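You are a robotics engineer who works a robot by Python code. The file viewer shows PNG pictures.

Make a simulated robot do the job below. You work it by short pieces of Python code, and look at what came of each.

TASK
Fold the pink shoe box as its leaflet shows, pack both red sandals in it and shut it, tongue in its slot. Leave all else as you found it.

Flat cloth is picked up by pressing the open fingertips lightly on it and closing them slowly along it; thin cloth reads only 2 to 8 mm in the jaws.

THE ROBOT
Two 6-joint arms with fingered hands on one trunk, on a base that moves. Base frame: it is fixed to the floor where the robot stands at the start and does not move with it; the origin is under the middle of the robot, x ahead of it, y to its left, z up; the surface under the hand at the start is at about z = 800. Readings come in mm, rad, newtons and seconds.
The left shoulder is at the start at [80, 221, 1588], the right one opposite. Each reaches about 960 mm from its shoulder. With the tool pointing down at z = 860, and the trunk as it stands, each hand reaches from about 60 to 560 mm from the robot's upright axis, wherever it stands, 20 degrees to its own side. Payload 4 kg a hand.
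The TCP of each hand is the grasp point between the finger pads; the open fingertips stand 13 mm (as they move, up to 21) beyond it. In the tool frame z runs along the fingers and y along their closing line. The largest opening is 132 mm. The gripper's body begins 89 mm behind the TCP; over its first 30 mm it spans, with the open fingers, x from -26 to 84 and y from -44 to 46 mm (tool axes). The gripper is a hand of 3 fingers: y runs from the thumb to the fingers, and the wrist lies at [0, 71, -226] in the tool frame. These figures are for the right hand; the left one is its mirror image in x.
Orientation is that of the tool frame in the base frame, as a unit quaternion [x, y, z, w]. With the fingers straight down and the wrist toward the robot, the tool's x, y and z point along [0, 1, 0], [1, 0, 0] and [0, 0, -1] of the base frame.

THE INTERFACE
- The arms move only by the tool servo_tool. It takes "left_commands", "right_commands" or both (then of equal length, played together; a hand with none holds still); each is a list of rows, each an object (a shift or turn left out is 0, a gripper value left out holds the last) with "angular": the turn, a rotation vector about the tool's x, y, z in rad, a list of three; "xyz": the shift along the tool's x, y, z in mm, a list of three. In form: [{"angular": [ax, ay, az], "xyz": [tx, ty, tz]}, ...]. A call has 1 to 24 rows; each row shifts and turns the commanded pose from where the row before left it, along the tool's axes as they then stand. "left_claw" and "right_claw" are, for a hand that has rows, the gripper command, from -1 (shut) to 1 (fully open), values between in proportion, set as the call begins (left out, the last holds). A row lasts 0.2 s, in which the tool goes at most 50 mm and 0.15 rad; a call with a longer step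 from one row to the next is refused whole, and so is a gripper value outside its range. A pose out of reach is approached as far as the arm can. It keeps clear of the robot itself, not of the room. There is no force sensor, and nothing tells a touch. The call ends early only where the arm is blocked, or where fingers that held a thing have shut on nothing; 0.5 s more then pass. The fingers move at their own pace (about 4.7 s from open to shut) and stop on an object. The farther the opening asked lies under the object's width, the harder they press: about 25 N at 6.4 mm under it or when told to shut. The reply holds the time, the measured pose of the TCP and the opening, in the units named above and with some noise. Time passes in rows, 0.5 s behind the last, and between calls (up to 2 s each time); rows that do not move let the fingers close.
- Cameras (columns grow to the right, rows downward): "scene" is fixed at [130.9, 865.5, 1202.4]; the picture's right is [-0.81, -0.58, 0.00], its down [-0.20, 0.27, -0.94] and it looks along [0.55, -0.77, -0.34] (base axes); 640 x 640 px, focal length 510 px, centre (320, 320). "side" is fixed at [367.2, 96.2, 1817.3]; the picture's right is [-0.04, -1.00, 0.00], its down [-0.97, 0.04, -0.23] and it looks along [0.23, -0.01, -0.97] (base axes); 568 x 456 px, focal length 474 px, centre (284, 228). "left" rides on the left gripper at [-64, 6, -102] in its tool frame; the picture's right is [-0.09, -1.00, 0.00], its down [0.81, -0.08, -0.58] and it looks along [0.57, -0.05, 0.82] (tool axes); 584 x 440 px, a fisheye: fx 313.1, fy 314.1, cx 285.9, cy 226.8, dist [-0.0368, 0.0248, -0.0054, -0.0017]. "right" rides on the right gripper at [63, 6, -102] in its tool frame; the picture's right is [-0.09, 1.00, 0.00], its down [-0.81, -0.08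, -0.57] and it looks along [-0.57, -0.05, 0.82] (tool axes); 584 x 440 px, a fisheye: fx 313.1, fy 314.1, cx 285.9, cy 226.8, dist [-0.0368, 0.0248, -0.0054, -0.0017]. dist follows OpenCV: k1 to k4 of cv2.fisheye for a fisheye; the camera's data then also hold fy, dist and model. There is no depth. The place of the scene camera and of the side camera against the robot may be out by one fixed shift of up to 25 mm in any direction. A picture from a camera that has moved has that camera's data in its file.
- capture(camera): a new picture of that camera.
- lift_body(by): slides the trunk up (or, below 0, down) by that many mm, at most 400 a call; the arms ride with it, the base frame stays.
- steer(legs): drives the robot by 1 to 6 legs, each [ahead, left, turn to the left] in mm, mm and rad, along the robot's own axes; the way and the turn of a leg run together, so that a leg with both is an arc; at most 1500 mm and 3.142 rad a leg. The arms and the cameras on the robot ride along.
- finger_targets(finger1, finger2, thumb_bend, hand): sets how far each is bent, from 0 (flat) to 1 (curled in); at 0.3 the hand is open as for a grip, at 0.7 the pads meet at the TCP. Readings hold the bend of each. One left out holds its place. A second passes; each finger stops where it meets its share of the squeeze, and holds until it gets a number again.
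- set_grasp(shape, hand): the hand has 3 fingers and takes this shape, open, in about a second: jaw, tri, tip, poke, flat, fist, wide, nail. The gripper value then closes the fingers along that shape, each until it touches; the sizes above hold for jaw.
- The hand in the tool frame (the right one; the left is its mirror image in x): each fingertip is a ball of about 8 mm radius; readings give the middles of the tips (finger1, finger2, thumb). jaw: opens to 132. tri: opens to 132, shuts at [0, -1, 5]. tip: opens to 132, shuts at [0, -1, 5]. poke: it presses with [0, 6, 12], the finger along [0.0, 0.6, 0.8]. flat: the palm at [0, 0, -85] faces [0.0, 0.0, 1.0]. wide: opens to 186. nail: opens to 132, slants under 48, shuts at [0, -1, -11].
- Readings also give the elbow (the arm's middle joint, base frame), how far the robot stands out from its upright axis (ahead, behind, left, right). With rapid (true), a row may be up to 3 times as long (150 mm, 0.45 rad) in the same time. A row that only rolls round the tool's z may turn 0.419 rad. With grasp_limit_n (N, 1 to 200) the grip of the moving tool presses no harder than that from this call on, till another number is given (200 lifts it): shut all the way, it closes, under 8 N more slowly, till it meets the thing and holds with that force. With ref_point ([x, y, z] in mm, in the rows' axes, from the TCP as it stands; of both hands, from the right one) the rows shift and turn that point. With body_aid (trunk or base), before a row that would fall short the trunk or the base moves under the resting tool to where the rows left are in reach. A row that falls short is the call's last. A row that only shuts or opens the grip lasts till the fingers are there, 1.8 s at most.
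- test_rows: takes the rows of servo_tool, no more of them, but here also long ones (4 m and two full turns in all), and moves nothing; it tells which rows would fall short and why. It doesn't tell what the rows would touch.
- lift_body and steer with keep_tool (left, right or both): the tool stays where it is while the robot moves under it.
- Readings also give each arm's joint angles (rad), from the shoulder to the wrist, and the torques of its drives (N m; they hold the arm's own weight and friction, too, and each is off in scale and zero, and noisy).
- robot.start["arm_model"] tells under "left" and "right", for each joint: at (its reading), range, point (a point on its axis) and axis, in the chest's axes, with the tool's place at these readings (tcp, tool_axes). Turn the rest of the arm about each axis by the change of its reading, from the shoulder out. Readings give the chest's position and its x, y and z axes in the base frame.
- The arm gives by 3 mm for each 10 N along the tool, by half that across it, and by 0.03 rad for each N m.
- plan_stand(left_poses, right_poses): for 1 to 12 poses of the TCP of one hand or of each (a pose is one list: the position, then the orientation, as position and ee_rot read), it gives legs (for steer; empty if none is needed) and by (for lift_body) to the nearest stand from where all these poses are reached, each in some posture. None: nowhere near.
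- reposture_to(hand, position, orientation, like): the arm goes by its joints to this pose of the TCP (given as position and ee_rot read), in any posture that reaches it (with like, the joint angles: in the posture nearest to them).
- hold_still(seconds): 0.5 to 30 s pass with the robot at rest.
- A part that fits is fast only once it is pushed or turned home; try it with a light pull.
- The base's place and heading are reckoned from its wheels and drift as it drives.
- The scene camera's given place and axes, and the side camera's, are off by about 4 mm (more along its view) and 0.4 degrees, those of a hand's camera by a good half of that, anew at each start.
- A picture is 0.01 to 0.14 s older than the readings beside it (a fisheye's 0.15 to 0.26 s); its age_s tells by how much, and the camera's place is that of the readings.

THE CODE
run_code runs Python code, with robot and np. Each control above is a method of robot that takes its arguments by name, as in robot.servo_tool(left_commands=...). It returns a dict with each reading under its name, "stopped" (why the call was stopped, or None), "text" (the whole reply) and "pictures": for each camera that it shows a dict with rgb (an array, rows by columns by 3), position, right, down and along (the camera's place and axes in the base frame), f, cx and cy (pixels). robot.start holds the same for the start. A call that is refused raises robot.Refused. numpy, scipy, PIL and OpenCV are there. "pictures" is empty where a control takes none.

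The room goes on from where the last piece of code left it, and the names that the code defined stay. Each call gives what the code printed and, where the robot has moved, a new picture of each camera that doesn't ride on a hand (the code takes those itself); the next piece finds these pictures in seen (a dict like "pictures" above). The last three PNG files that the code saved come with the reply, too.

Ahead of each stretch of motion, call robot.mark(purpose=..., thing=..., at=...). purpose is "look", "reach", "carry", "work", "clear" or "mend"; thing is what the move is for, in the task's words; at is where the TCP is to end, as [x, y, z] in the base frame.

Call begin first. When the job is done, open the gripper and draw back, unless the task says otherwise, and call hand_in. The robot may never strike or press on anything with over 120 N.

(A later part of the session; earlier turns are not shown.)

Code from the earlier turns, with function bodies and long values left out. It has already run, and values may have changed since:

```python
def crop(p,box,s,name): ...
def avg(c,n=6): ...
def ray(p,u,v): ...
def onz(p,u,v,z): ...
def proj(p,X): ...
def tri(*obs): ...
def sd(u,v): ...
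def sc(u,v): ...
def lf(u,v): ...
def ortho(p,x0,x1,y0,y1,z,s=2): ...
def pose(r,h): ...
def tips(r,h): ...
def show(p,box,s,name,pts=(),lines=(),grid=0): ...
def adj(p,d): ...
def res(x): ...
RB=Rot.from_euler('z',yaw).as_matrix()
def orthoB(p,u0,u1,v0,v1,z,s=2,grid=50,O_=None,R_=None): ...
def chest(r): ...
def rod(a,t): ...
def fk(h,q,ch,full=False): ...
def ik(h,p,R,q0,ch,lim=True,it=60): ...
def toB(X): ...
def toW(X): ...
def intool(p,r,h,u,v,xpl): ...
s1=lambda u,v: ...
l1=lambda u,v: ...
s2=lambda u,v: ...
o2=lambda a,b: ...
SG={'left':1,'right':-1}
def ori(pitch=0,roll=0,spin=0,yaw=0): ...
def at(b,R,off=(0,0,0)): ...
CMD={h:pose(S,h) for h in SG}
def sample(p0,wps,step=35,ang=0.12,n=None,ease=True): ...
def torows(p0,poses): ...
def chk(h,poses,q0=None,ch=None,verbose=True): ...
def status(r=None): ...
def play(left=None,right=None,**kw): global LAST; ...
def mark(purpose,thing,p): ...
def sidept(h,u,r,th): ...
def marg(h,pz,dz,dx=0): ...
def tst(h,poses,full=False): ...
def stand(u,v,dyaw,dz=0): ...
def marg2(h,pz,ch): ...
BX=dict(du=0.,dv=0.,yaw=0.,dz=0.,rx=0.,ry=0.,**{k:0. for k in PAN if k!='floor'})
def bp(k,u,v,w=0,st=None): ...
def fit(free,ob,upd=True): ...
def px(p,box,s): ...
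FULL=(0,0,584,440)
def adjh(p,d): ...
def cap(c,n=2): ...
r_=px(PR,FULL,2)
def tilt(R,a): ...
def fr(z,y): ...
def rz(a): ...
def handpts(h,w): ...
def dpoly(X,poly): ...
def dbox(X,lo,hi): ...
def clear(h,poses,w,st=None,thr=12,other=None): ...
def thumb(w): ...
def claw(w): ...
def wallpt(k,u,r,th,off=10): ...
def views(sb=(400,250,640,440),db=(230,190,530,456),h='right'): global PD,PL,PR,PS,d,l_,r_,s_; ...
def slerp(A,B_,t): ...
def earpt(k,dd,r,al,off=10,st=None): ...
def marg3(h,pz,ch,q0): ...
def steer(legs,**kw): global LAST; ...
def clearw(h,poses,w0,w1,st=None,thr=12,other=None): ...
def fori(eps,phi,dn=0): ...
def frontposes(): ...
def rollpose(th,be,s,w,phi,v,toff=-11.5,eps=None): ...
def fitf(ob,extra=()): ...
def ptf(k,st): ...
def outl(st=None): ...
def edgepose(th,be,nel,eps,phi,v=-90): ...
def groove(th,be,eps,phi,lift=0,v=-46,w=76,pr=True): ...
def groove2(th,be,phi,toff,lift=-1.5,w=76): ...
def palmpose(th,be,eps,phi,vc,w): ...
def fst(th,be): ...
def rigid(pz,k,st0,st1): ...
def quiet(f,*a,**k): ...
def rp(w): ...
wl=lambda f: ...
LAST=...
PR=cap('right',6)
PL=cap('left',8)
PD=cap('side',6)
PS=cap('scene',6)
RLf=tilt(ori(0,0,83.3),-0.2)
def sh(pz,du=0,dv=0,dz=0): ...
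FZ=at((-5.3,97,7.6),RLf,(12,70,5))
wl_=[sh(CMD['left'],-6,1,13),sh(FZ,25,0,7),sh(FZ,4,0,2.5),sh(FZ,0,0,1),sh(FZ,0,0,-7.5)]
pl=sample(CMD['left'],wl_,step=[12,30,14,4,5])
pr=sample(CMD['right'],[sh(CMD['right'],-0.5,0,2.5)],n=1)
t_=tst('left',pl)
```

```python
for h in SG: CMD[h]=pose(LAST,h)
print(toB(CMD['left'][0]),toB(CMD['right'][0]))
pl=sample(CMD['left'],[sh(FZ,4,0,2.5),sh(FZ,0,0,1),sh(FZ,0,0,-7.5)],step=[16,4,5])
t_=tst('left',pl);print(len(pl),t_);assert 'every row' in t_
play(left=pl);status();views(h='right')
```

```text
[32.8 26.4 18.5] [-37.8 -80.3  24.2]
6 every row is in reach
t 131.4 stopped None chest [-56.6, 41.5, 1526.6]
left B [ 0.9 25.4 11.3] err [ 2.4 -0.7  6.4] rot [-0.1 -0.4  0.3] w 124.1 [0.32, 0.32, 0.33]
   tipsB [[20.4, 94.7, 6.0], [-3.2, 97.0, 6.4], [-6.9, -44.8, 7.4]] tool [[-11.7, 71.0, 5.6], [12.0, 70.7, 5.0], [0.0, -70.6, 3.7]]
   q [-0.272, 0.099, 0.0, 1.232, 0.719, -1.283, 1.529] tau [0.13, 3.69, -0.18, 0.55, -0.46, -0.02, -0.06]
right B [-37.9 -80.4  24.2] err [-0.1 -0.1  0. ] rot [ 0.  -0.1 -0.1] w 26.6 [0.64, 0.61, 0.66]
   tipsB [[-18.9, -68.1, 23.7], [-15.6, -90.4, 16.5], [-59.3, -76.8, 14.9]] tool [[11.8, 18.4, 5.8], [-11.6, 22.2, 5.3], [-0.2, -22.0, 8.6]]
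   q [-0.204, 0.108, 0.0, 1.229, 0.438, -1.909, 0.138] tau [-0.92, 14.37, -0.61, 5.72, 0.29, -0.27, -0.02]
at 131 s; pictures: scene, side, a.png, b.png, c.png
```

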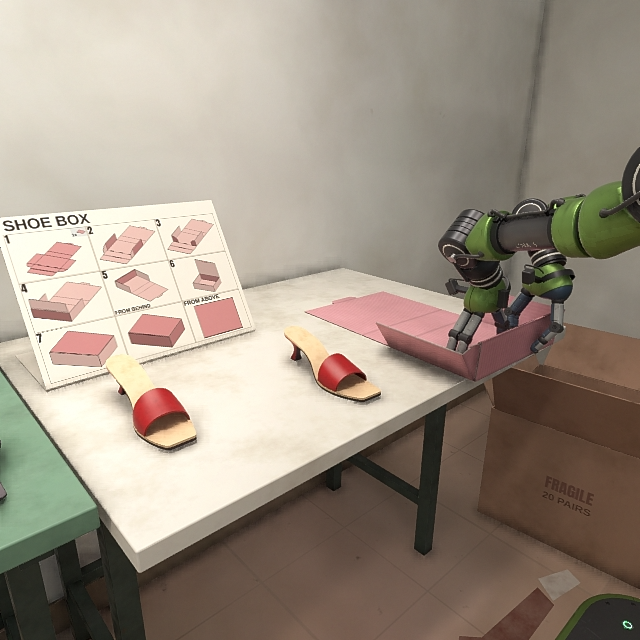

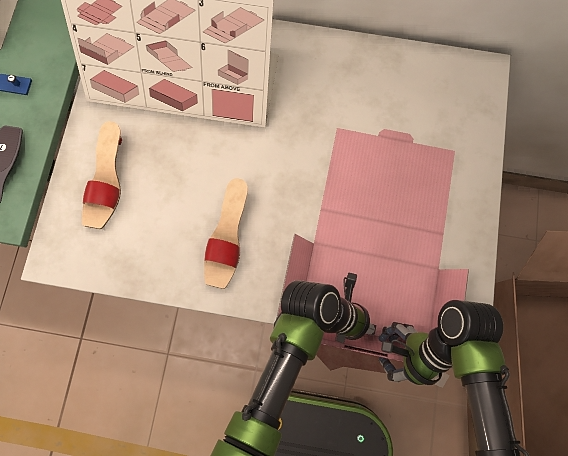

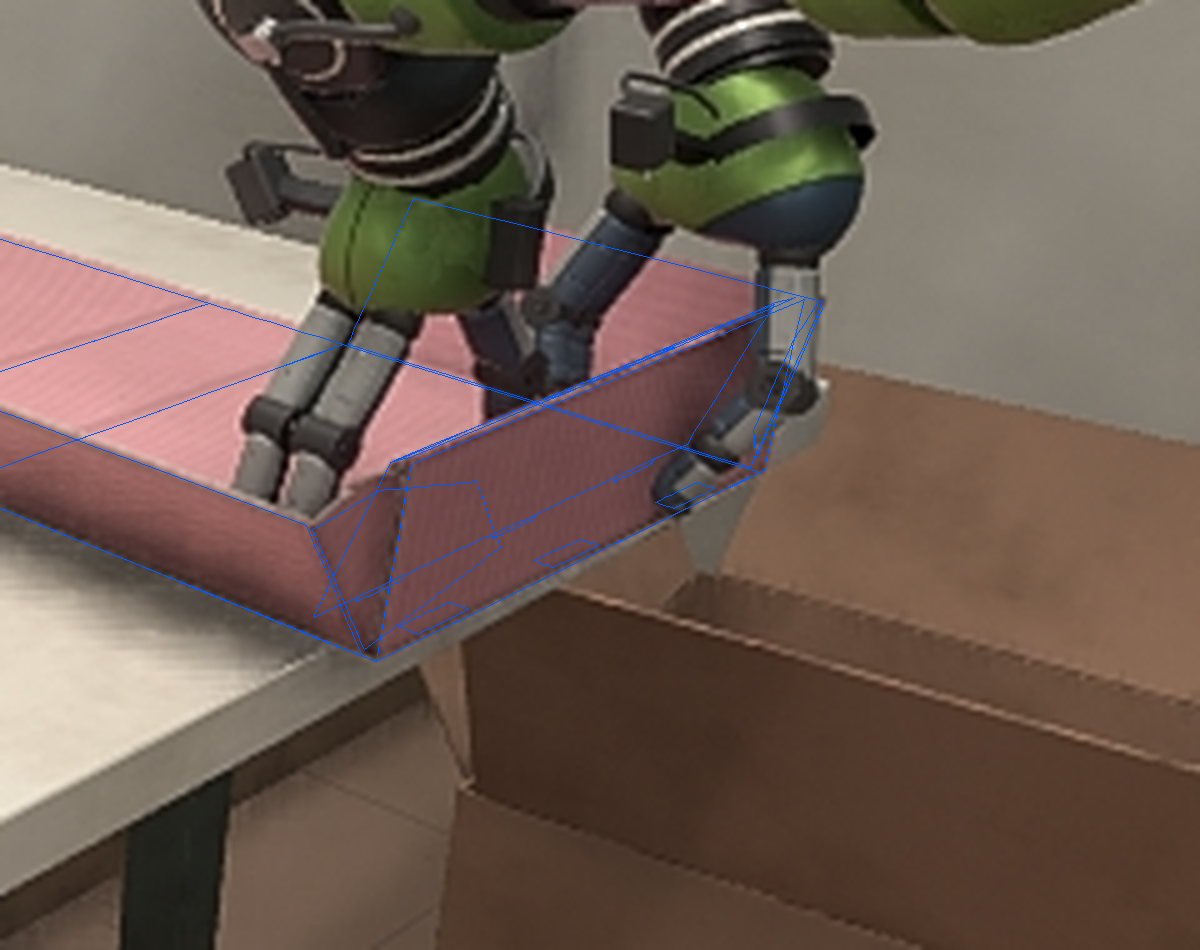

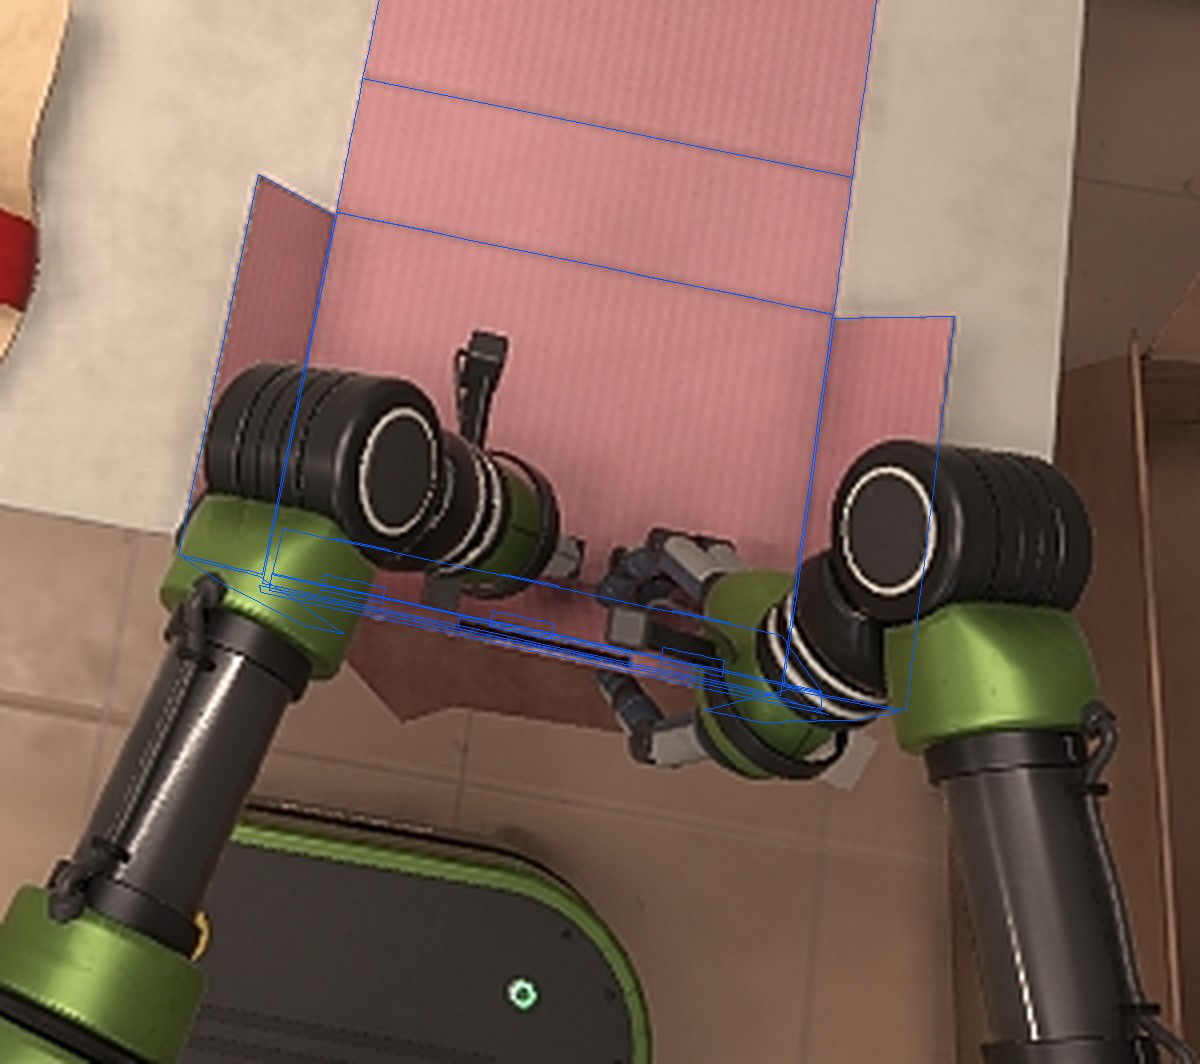

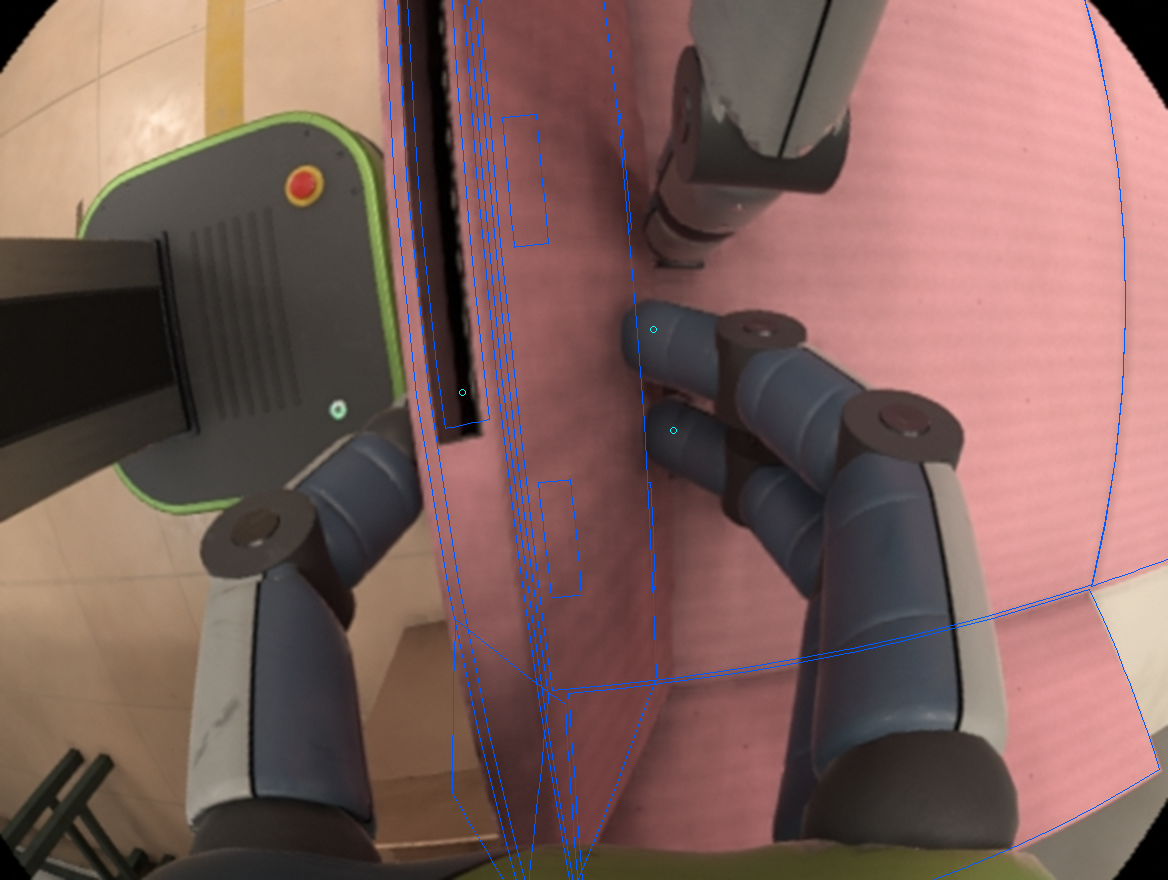

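```python
TH=np.array([0,-29,4.]);Rr=fori(10,22)
wps=[at((-63.5,-78,20),fori(4,20),TH),at((-65,-78,50),Rr,TH),at((-62,-78,59),Rr,TH),at((-50,-78,59),Rr,TH)]
ps=[CMD['right']]+sample(CMD['right'],wps,step=[4,18,8,4])
t_=tst('right',ps);print(len(ps),t_);assert 'every row' in t_
clear('right',ps,40,thr=0,other=([CMD['left']],124))
mark('work','front wall of the pink shoe box',ps[-1])
play(right=ps,right_claw=claw(40));status();BX.update(f=96,t=95,i=72);views(h='right')
```

```text
9 every row is in reach
right {'f': (-8.7, 8, 'th2'), 't': (-1.6, 8, 'th2'), 'i': (-0.6, 8, 'th2'), 'other': (9.7, 0, 'f12')}
t 134.7 stopped None chest [-57.0, 41.8, 1526.5]
left B [ 3.  26.3 11.4] err [4.6 0.2 6.5] rot [ 0.1 -0.7  1.1] w 122.2 [0.32, 0.32, 0.33]
   tipsB [[22.2, 95.5, 7.2], [-2.3, 97.2, 6.7], [-3.8, -44.0, 7.3]] tool [[-12.3, 70.7, 4.8], [12.2, 70.1, 5.0], [0.0, -70.6, 3.7]]
   q [-0.272, 0.099, 0.0, 1.232, 0.716, -1.272, 1.538] tau [-1.02, 1.71, -0.27, 0.26, 0.26, -1.27, -0.02]
right B [-25.2 -80.8  67.8] err [-3.  -0.2  0.1] rot [0.1 0.1 0. ] w 43.6 [0.58, 0.58, 0.56]
   tipsB [[3.4, -69.6, 71.9], [3.4, -91.1, 64.0], [-56.9, -77.5, 57.7]] tool [[11.0, 28.5, 5.3], [-11.9, 27.9, 4.6], [0.3, -33.1, 4.9]]
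   q [-0.188, 0.033, 0.0, 1.457, 0.442, -1.946, 0.127] tau [-0.36, 19.52, -0.54, 8.84, 0.38, 2.22, -0.19]
at 135 s; pictures: scene, side, a.png, b.png, c.png
```

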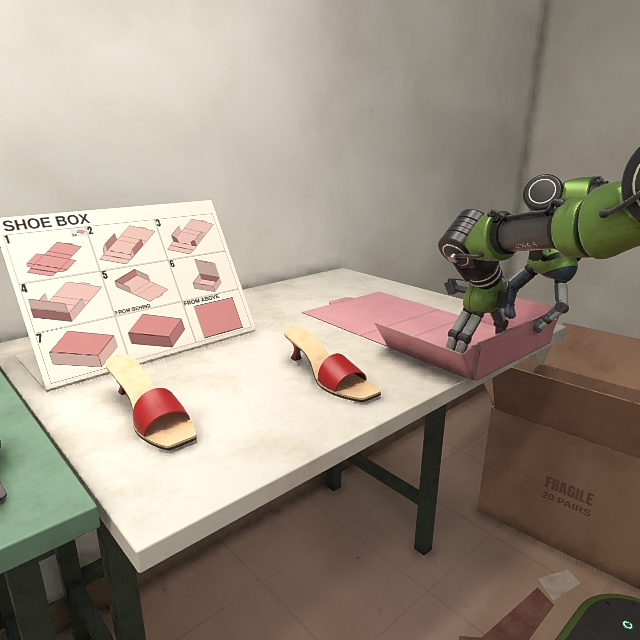

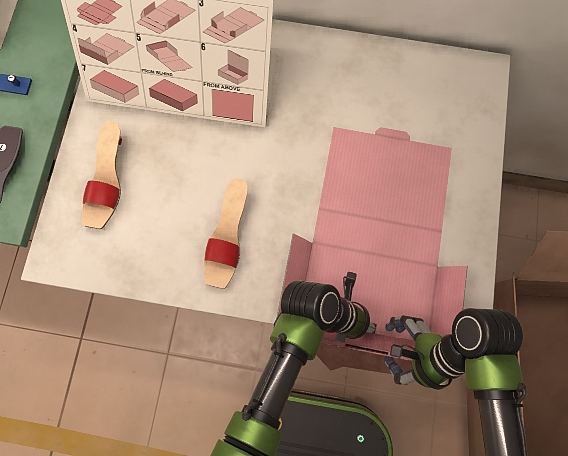

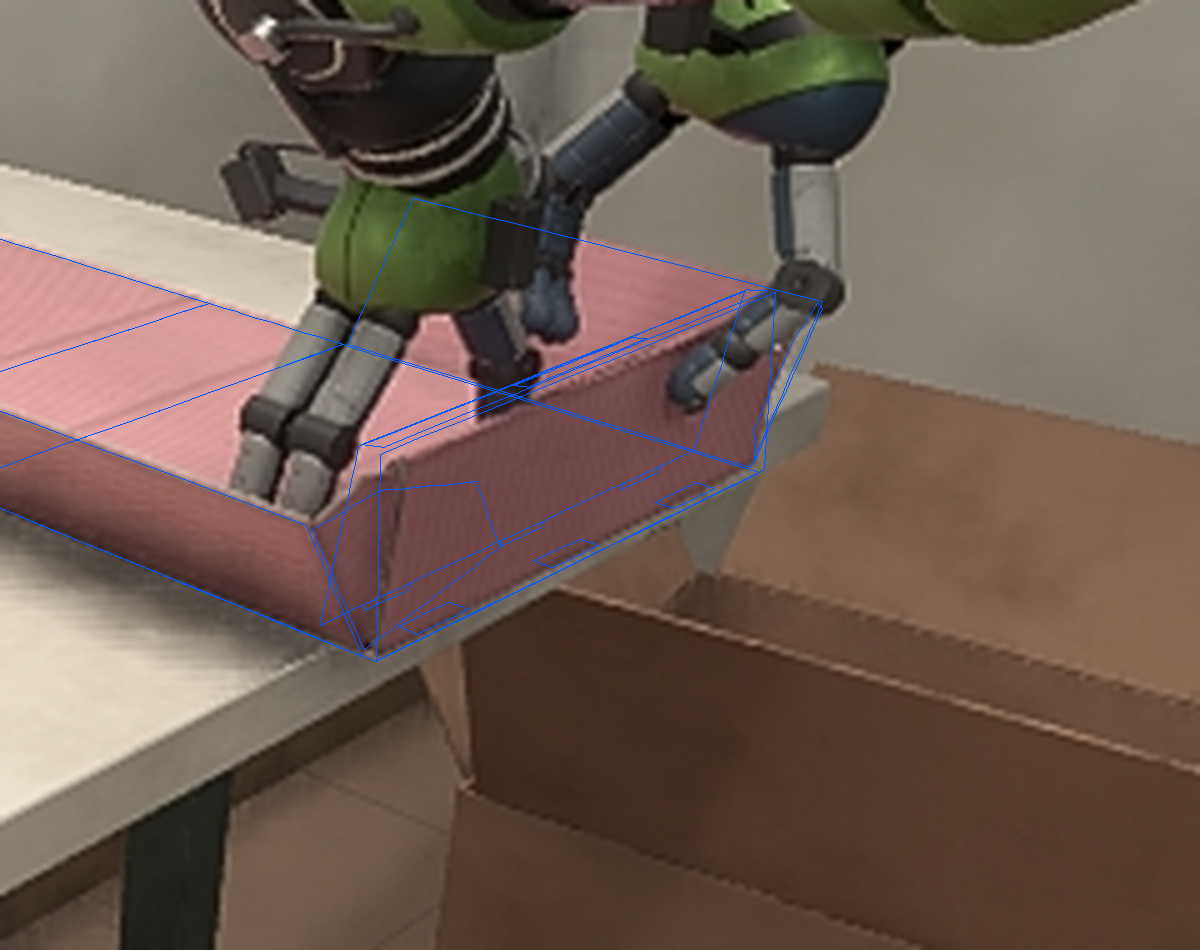

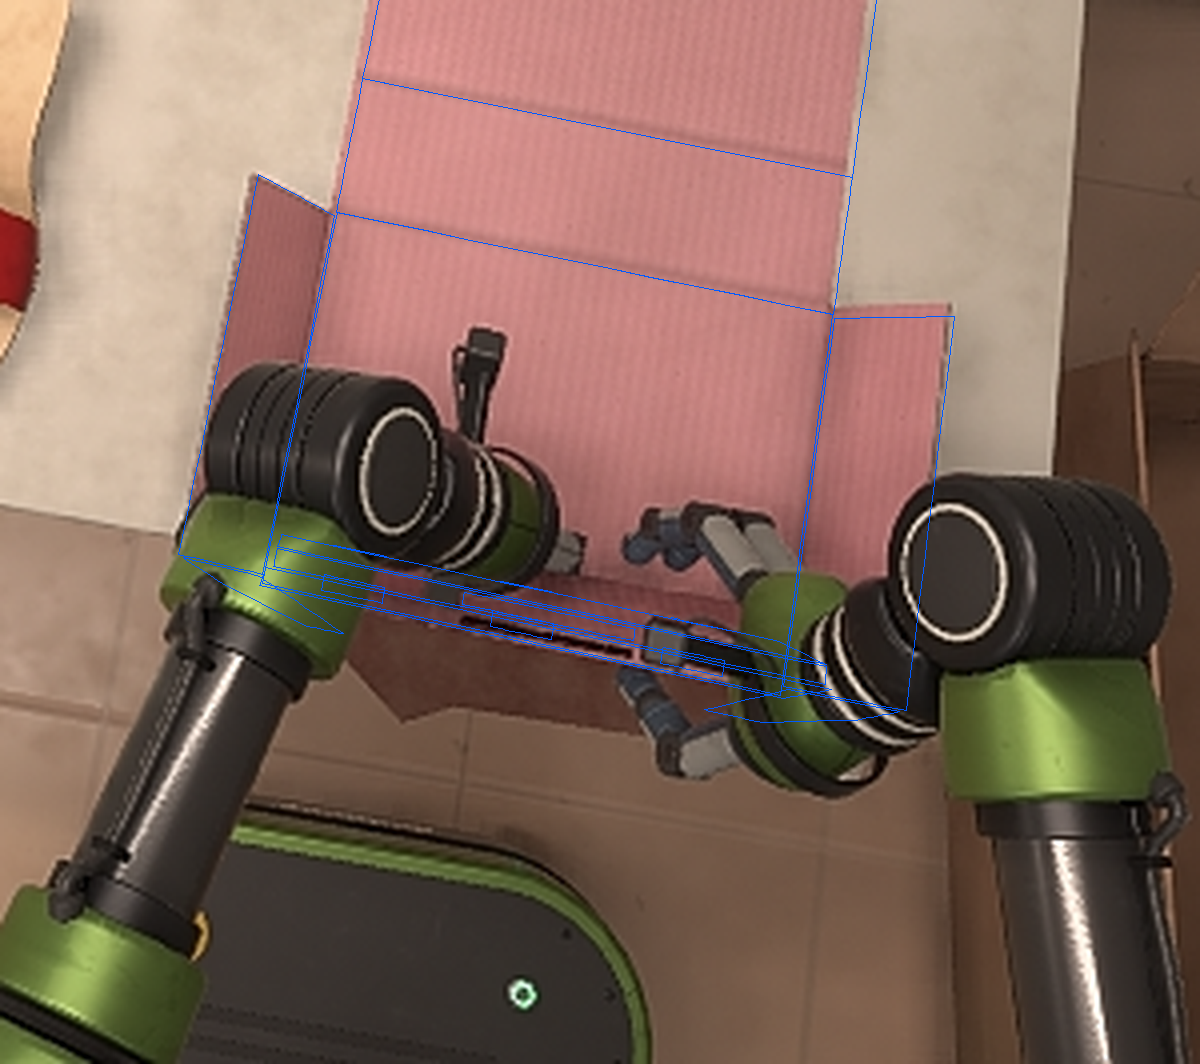

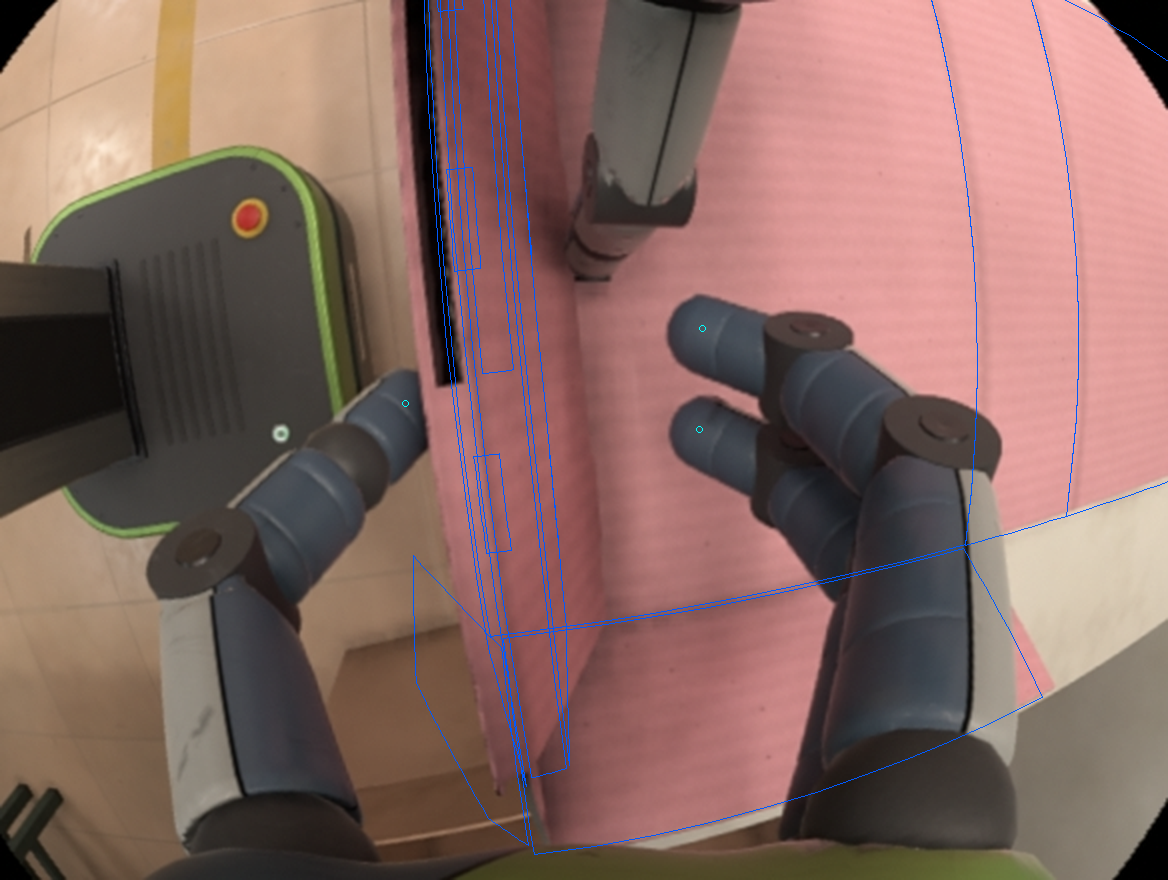

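```python
pr=sample(CMD['right'],[sh(CMD['right'],11,0,0)],n=5)
pl=sample(CMD['left'],[(sh(CMD['left'],-2.5,0,-2.5)[0],rz(-1.0)@CMD['left'][1])],n=5)
t_=tst('right',pr);print(t_);assert 'every row' in t_
mark('work','front wall of the pink shoe box',pr[-1])
play(left=pl,right=pr);status();views(h='right')
```

```text
every row is in reach
t 136.3 stopped None chest [-57.2, 40.5, 1527.8]
left B [ 5.6 26.3 12.5] err [ 9.6  0.3 10.1] rot [ 0.1 -0.9  2.6] w 122.6 [0.33, 0.32, 0.33]
   tipsB [[23.4, 94.8, 7.8], [-0.2, 97.2, 7.8], [-0.7, -44.0, 8.3]] tool [[-11.6, 69.8, 5.3], [12.2, 70.1, 5.0], [0.0, -70.6, 3.7]]
   q [-0.272, 0.099, 0.0, 1.232, 0.716, -1.258, 1.543] tau [-3.78, -6.09, -0.29, -4.19, 0.19, -3.93, 0.28]
right B [-18.6 -81.1  66.8] err [-7.4 -0.5 -0.9] rot [0.2 0.9 0.3] w 43.9 [0.58, 0.58, 0.56]
   tipsB [[10.1, -69.8, 70.6], [10.0, -91.3, 62.6], [-50.5, -77.9, 57.2]] tool [[11.0, 28.5, 5.3], [-11.9, 27.9, 4.6], [0.3, -33.1, 4.9]]
   q [-0.183, 0.058, 0.0, 1.424, 0.44, -1.955, 0.12] tau [0.47, 29.14, -0.32, 11.7, -0.16, 5.26, -0.1]
at 138 s; pictures: scene, side, a.png, b.png, c.png
```

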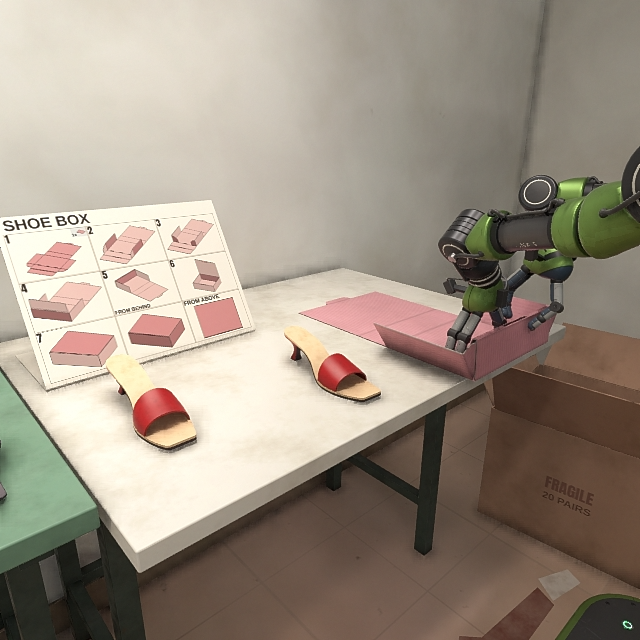

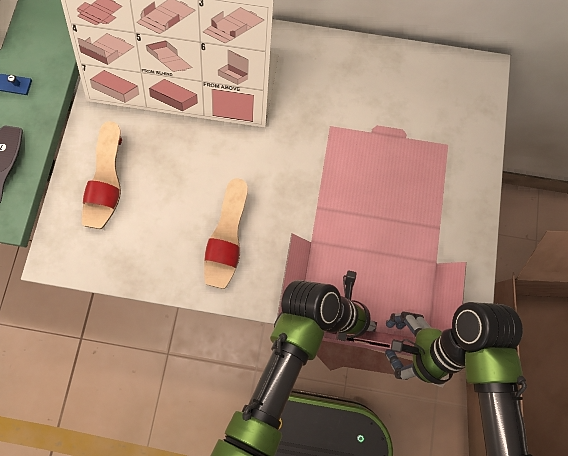

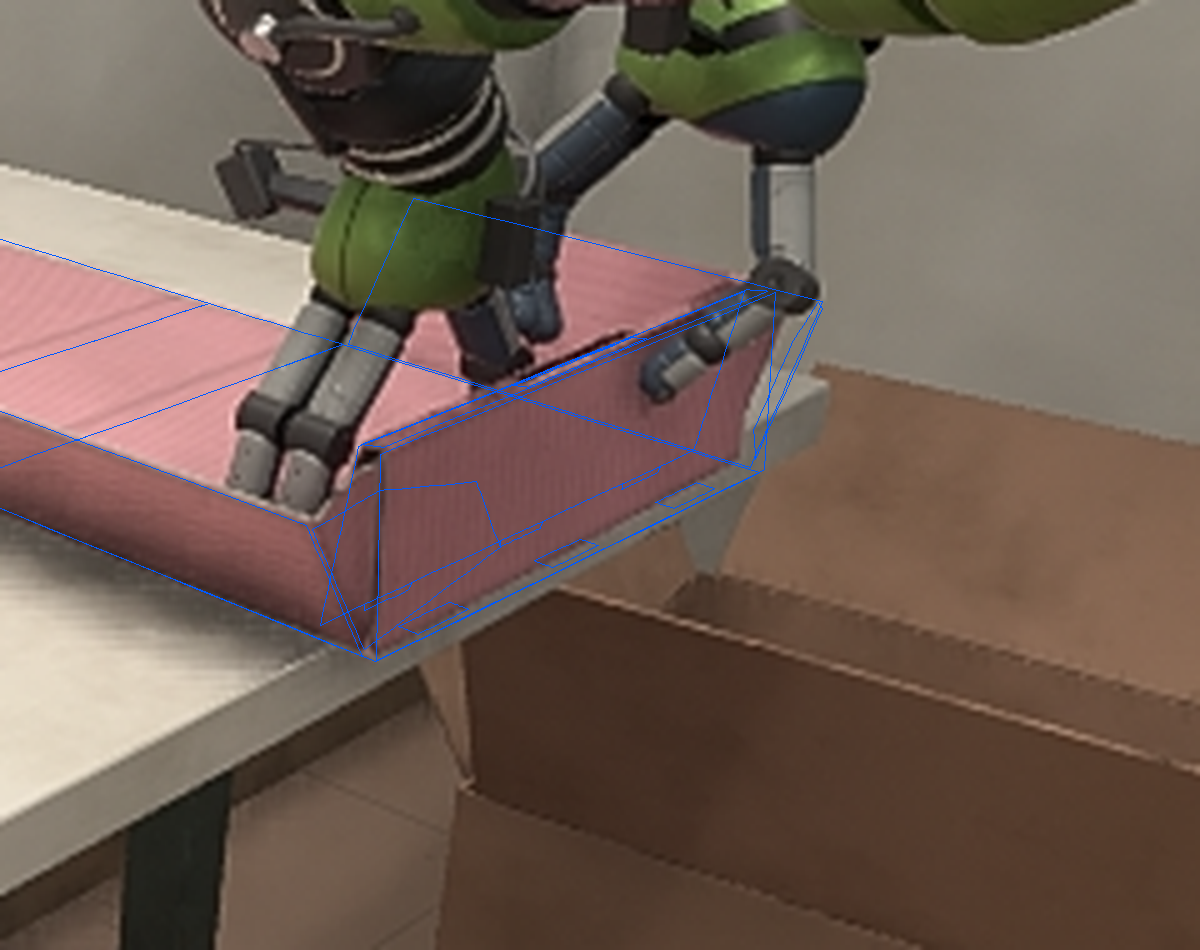

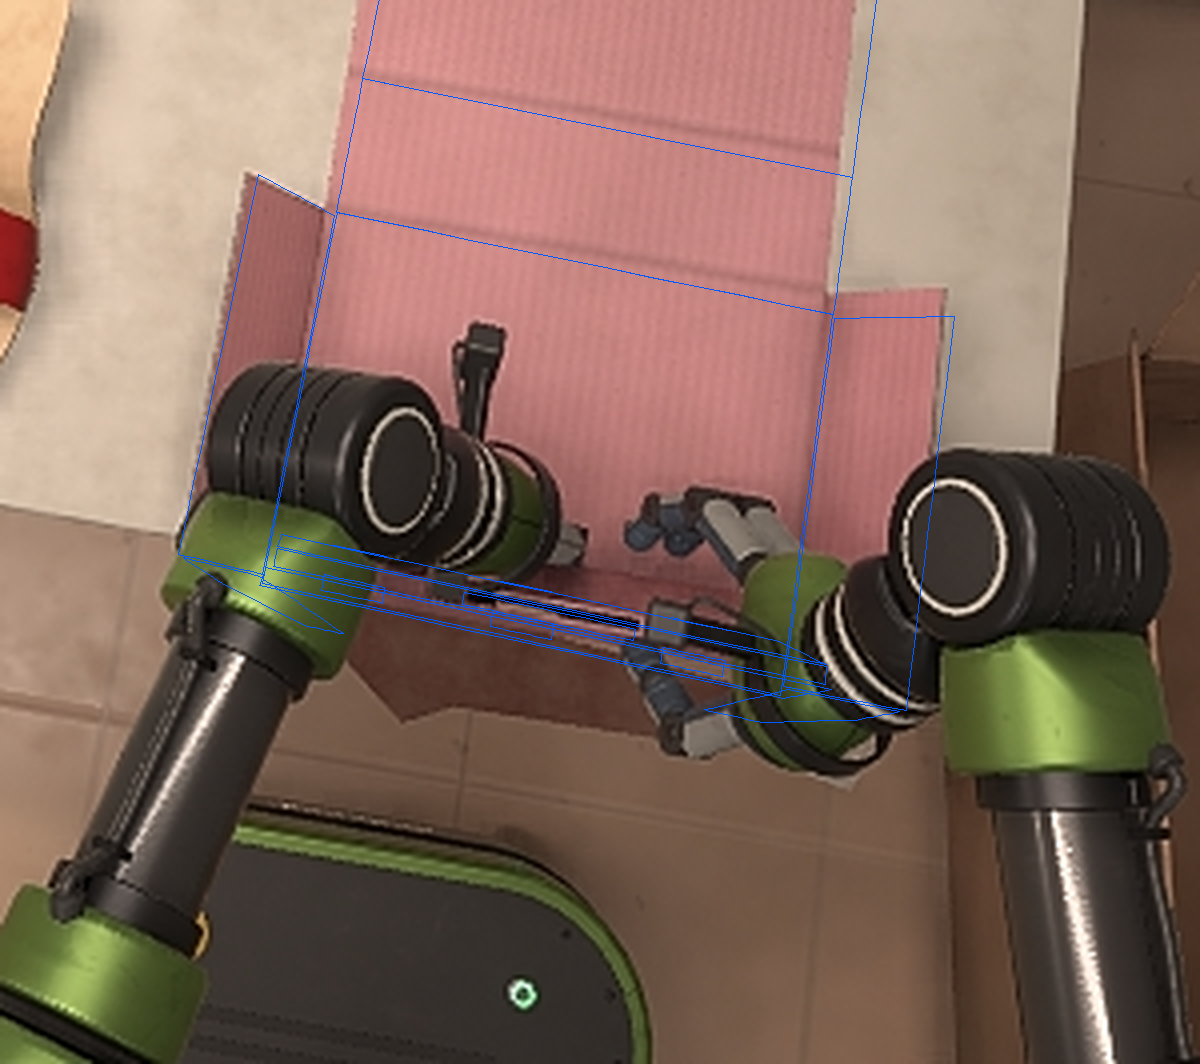

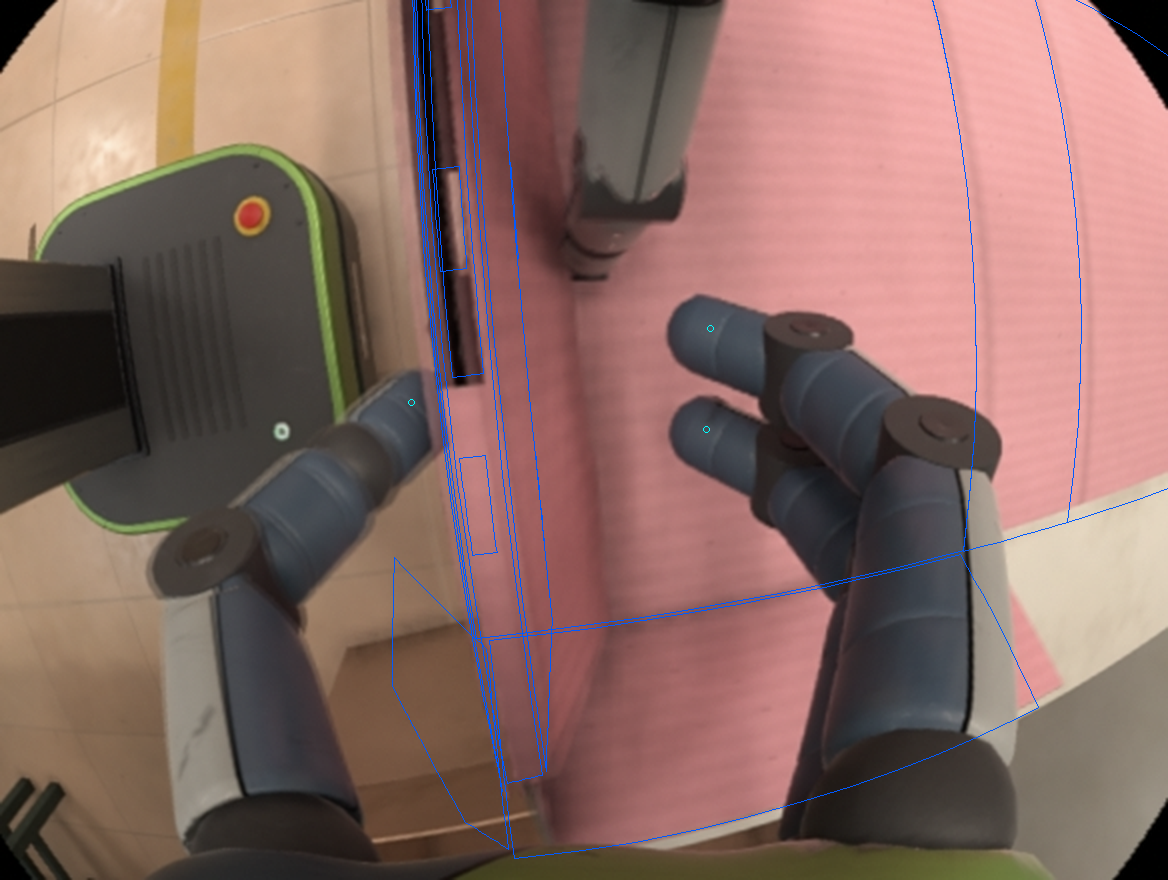

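```python
r=robot.capture(camera='right');print(list(r.keys()))
if 'right_position' in r: LAST=r;status()
views(h='right')
show(PS,(455,310,525,390),12,'a.png',[],[]);show(PD,(270,110,480,380),4.4,'b.png',[],[]);show(PR,FULL,2,'c.png',[],[])
```

```text
['stopped', 'text', 'taken', 'pictures']
at 138 s; pictures: a.png, b.png, c.png
```

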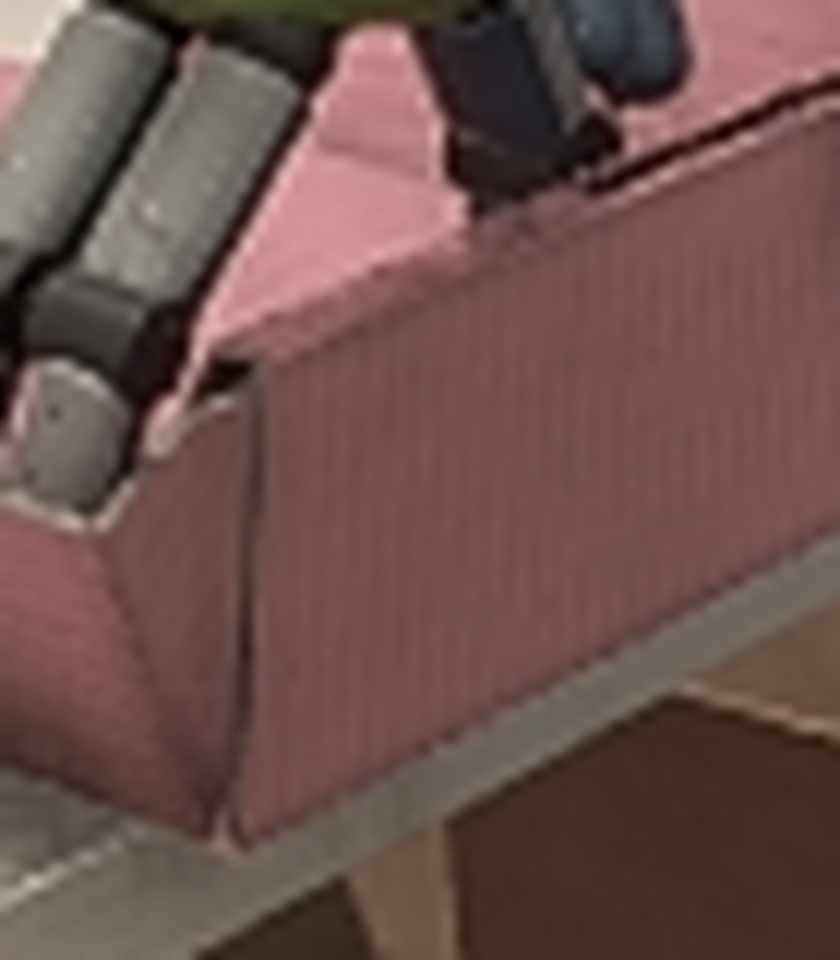

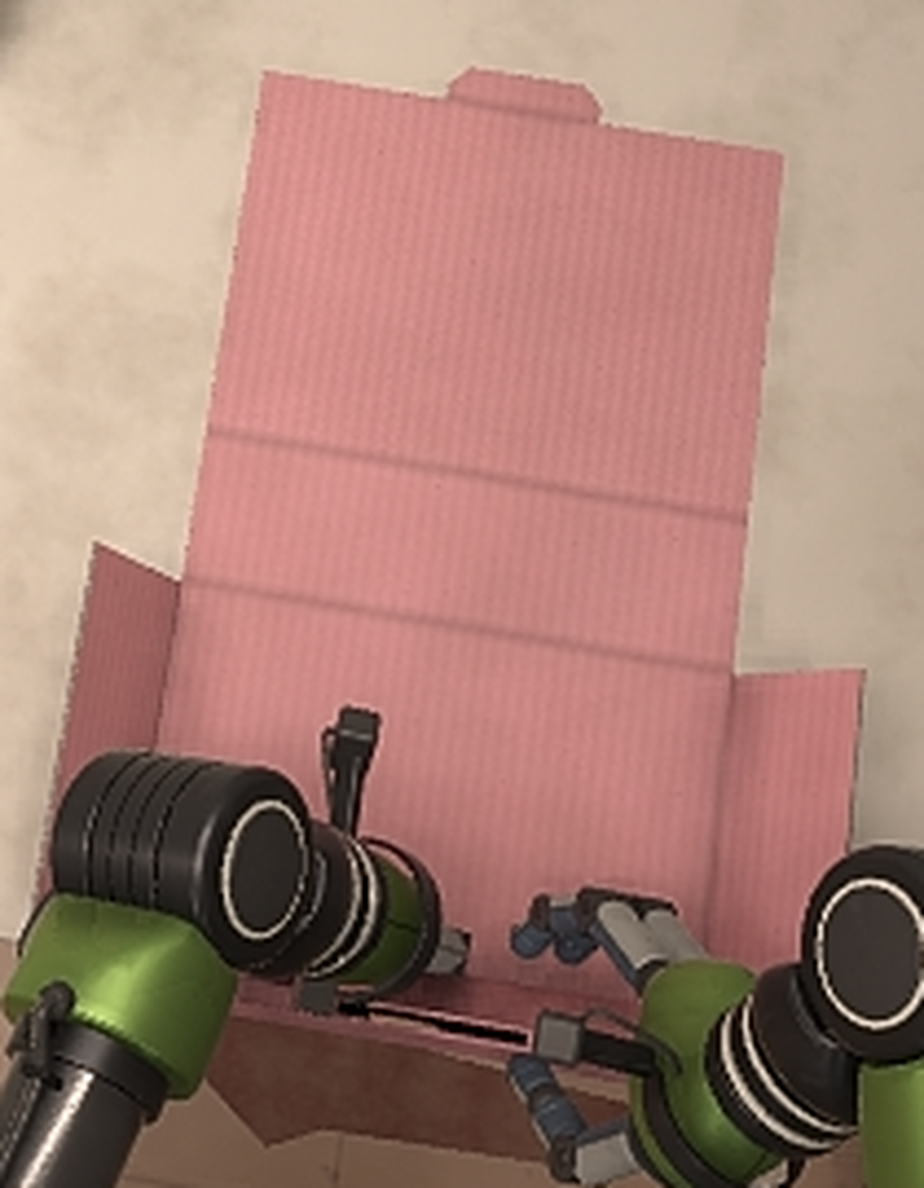

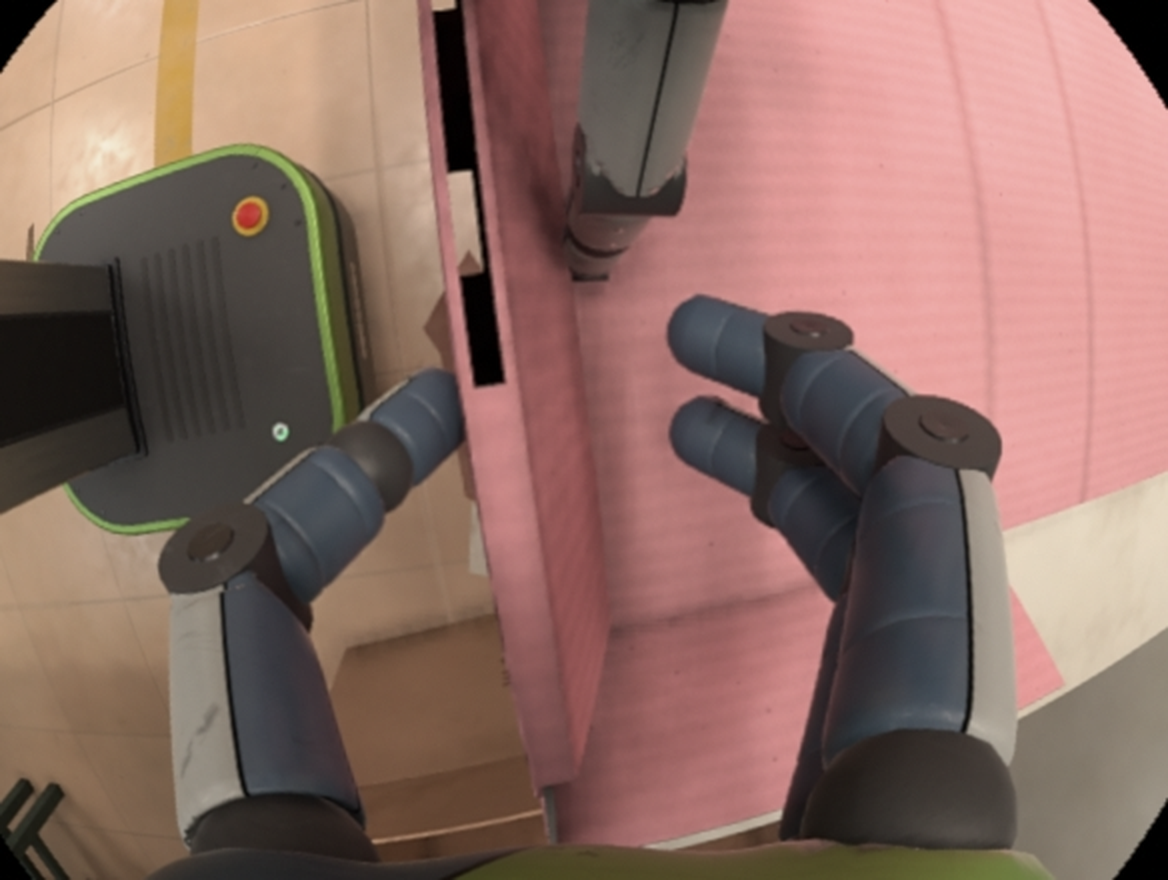

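```python
d2=px(PD,(270,110,480,380),4.4);s2=px(PS,(455,310,525,390),12)
ob=[(('l',473.5,136),d2(264,71)),(('l',473.5,-136),d2(783,154)),(('b',198,135.5),d2(183,579)),(('b',198,-135.5),d2(734,669)),(('b',275,136),d2(206,431)),(('b',275,-136),d2(748,521)),(('sL',196,211),d2(94,541)),(('sR',196,-211),d2(864,669)),(('f',-78,137),s2(256,378)),(('t',-82,-41.5),r_(490,384))]
fit(['du','dv','yaw','sL','sR','f'],ob)
pr=sample(CMD['right'],[sh(CMD['right'],6,0,0)],n=4)
mark('work','front wall of the pink shoe box',pr[-1])
play(right=pr+[pr[-1]]*2);status();views(h='right')
```

```text
{'du': -37.2, 'dv': -32.2, 'yaw': -0.0, 'sL': 53.9, 'sR': 57.6, 'f': 92.5} res [[0.3, 0.1], [0.2, -0.1], [0.2, -0.0], [-0.7, 0.5], [0.2, -0.0], [-0.2, -0.1], [-0.0, -0.2], [0.1, -0.1], [1.4, -0.6], [0.2, -0.2]]
t 139.3 stopped None chest [-56.9, 39.8, 1525.9]
left B [ 6.2 25.7 10.5] err [10.3 -0.3  8.1] rot [ 0.1 -1.   2.9] w 123.7 [0.33, 0.33, 0.32]
   tipsB [[23.6, 94.3, 6.2], [-0.0, 96.6, 5.8], [0.4, -44.6, 6.3]] tool [[-11.6, 69.7, 5.0], [12.2, 70.1, 5.0], [0.0, -70.6, 3.7]]
   q [-0.272, 0.101, 0.0, 1.234, 0.716, -1.257, 1.546] tau [-4.64, -6.85, -0.71, -5.06, 0.45, -4.44, 0.3]
right B [-12.6 -81.5  66.4] err [-7.5 -1.  -1.3] rot [0.1 0.8 0.3] w 39.7 [0.58, 0.58, 0.58]
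   tipsB [[16.0, -70.2, 70.2], [16.0, -91.7, 62.2], [-40.0, -79.5, 58.4]] tool [[11.0, 28.5, 5.3], [-11.9, 27.9, 4.6], [-0.3, -28.3, 3.7]]
   q [-0.182, 0.073, 0.0, 1.407, 0.436, -1.951, 0.117] tau [0.68, 29.76, -0.42, 12.56, 0.36, 5.14, -0.23]
at 139 s; pictures: scene, side, a.png, b.png, c.png
```

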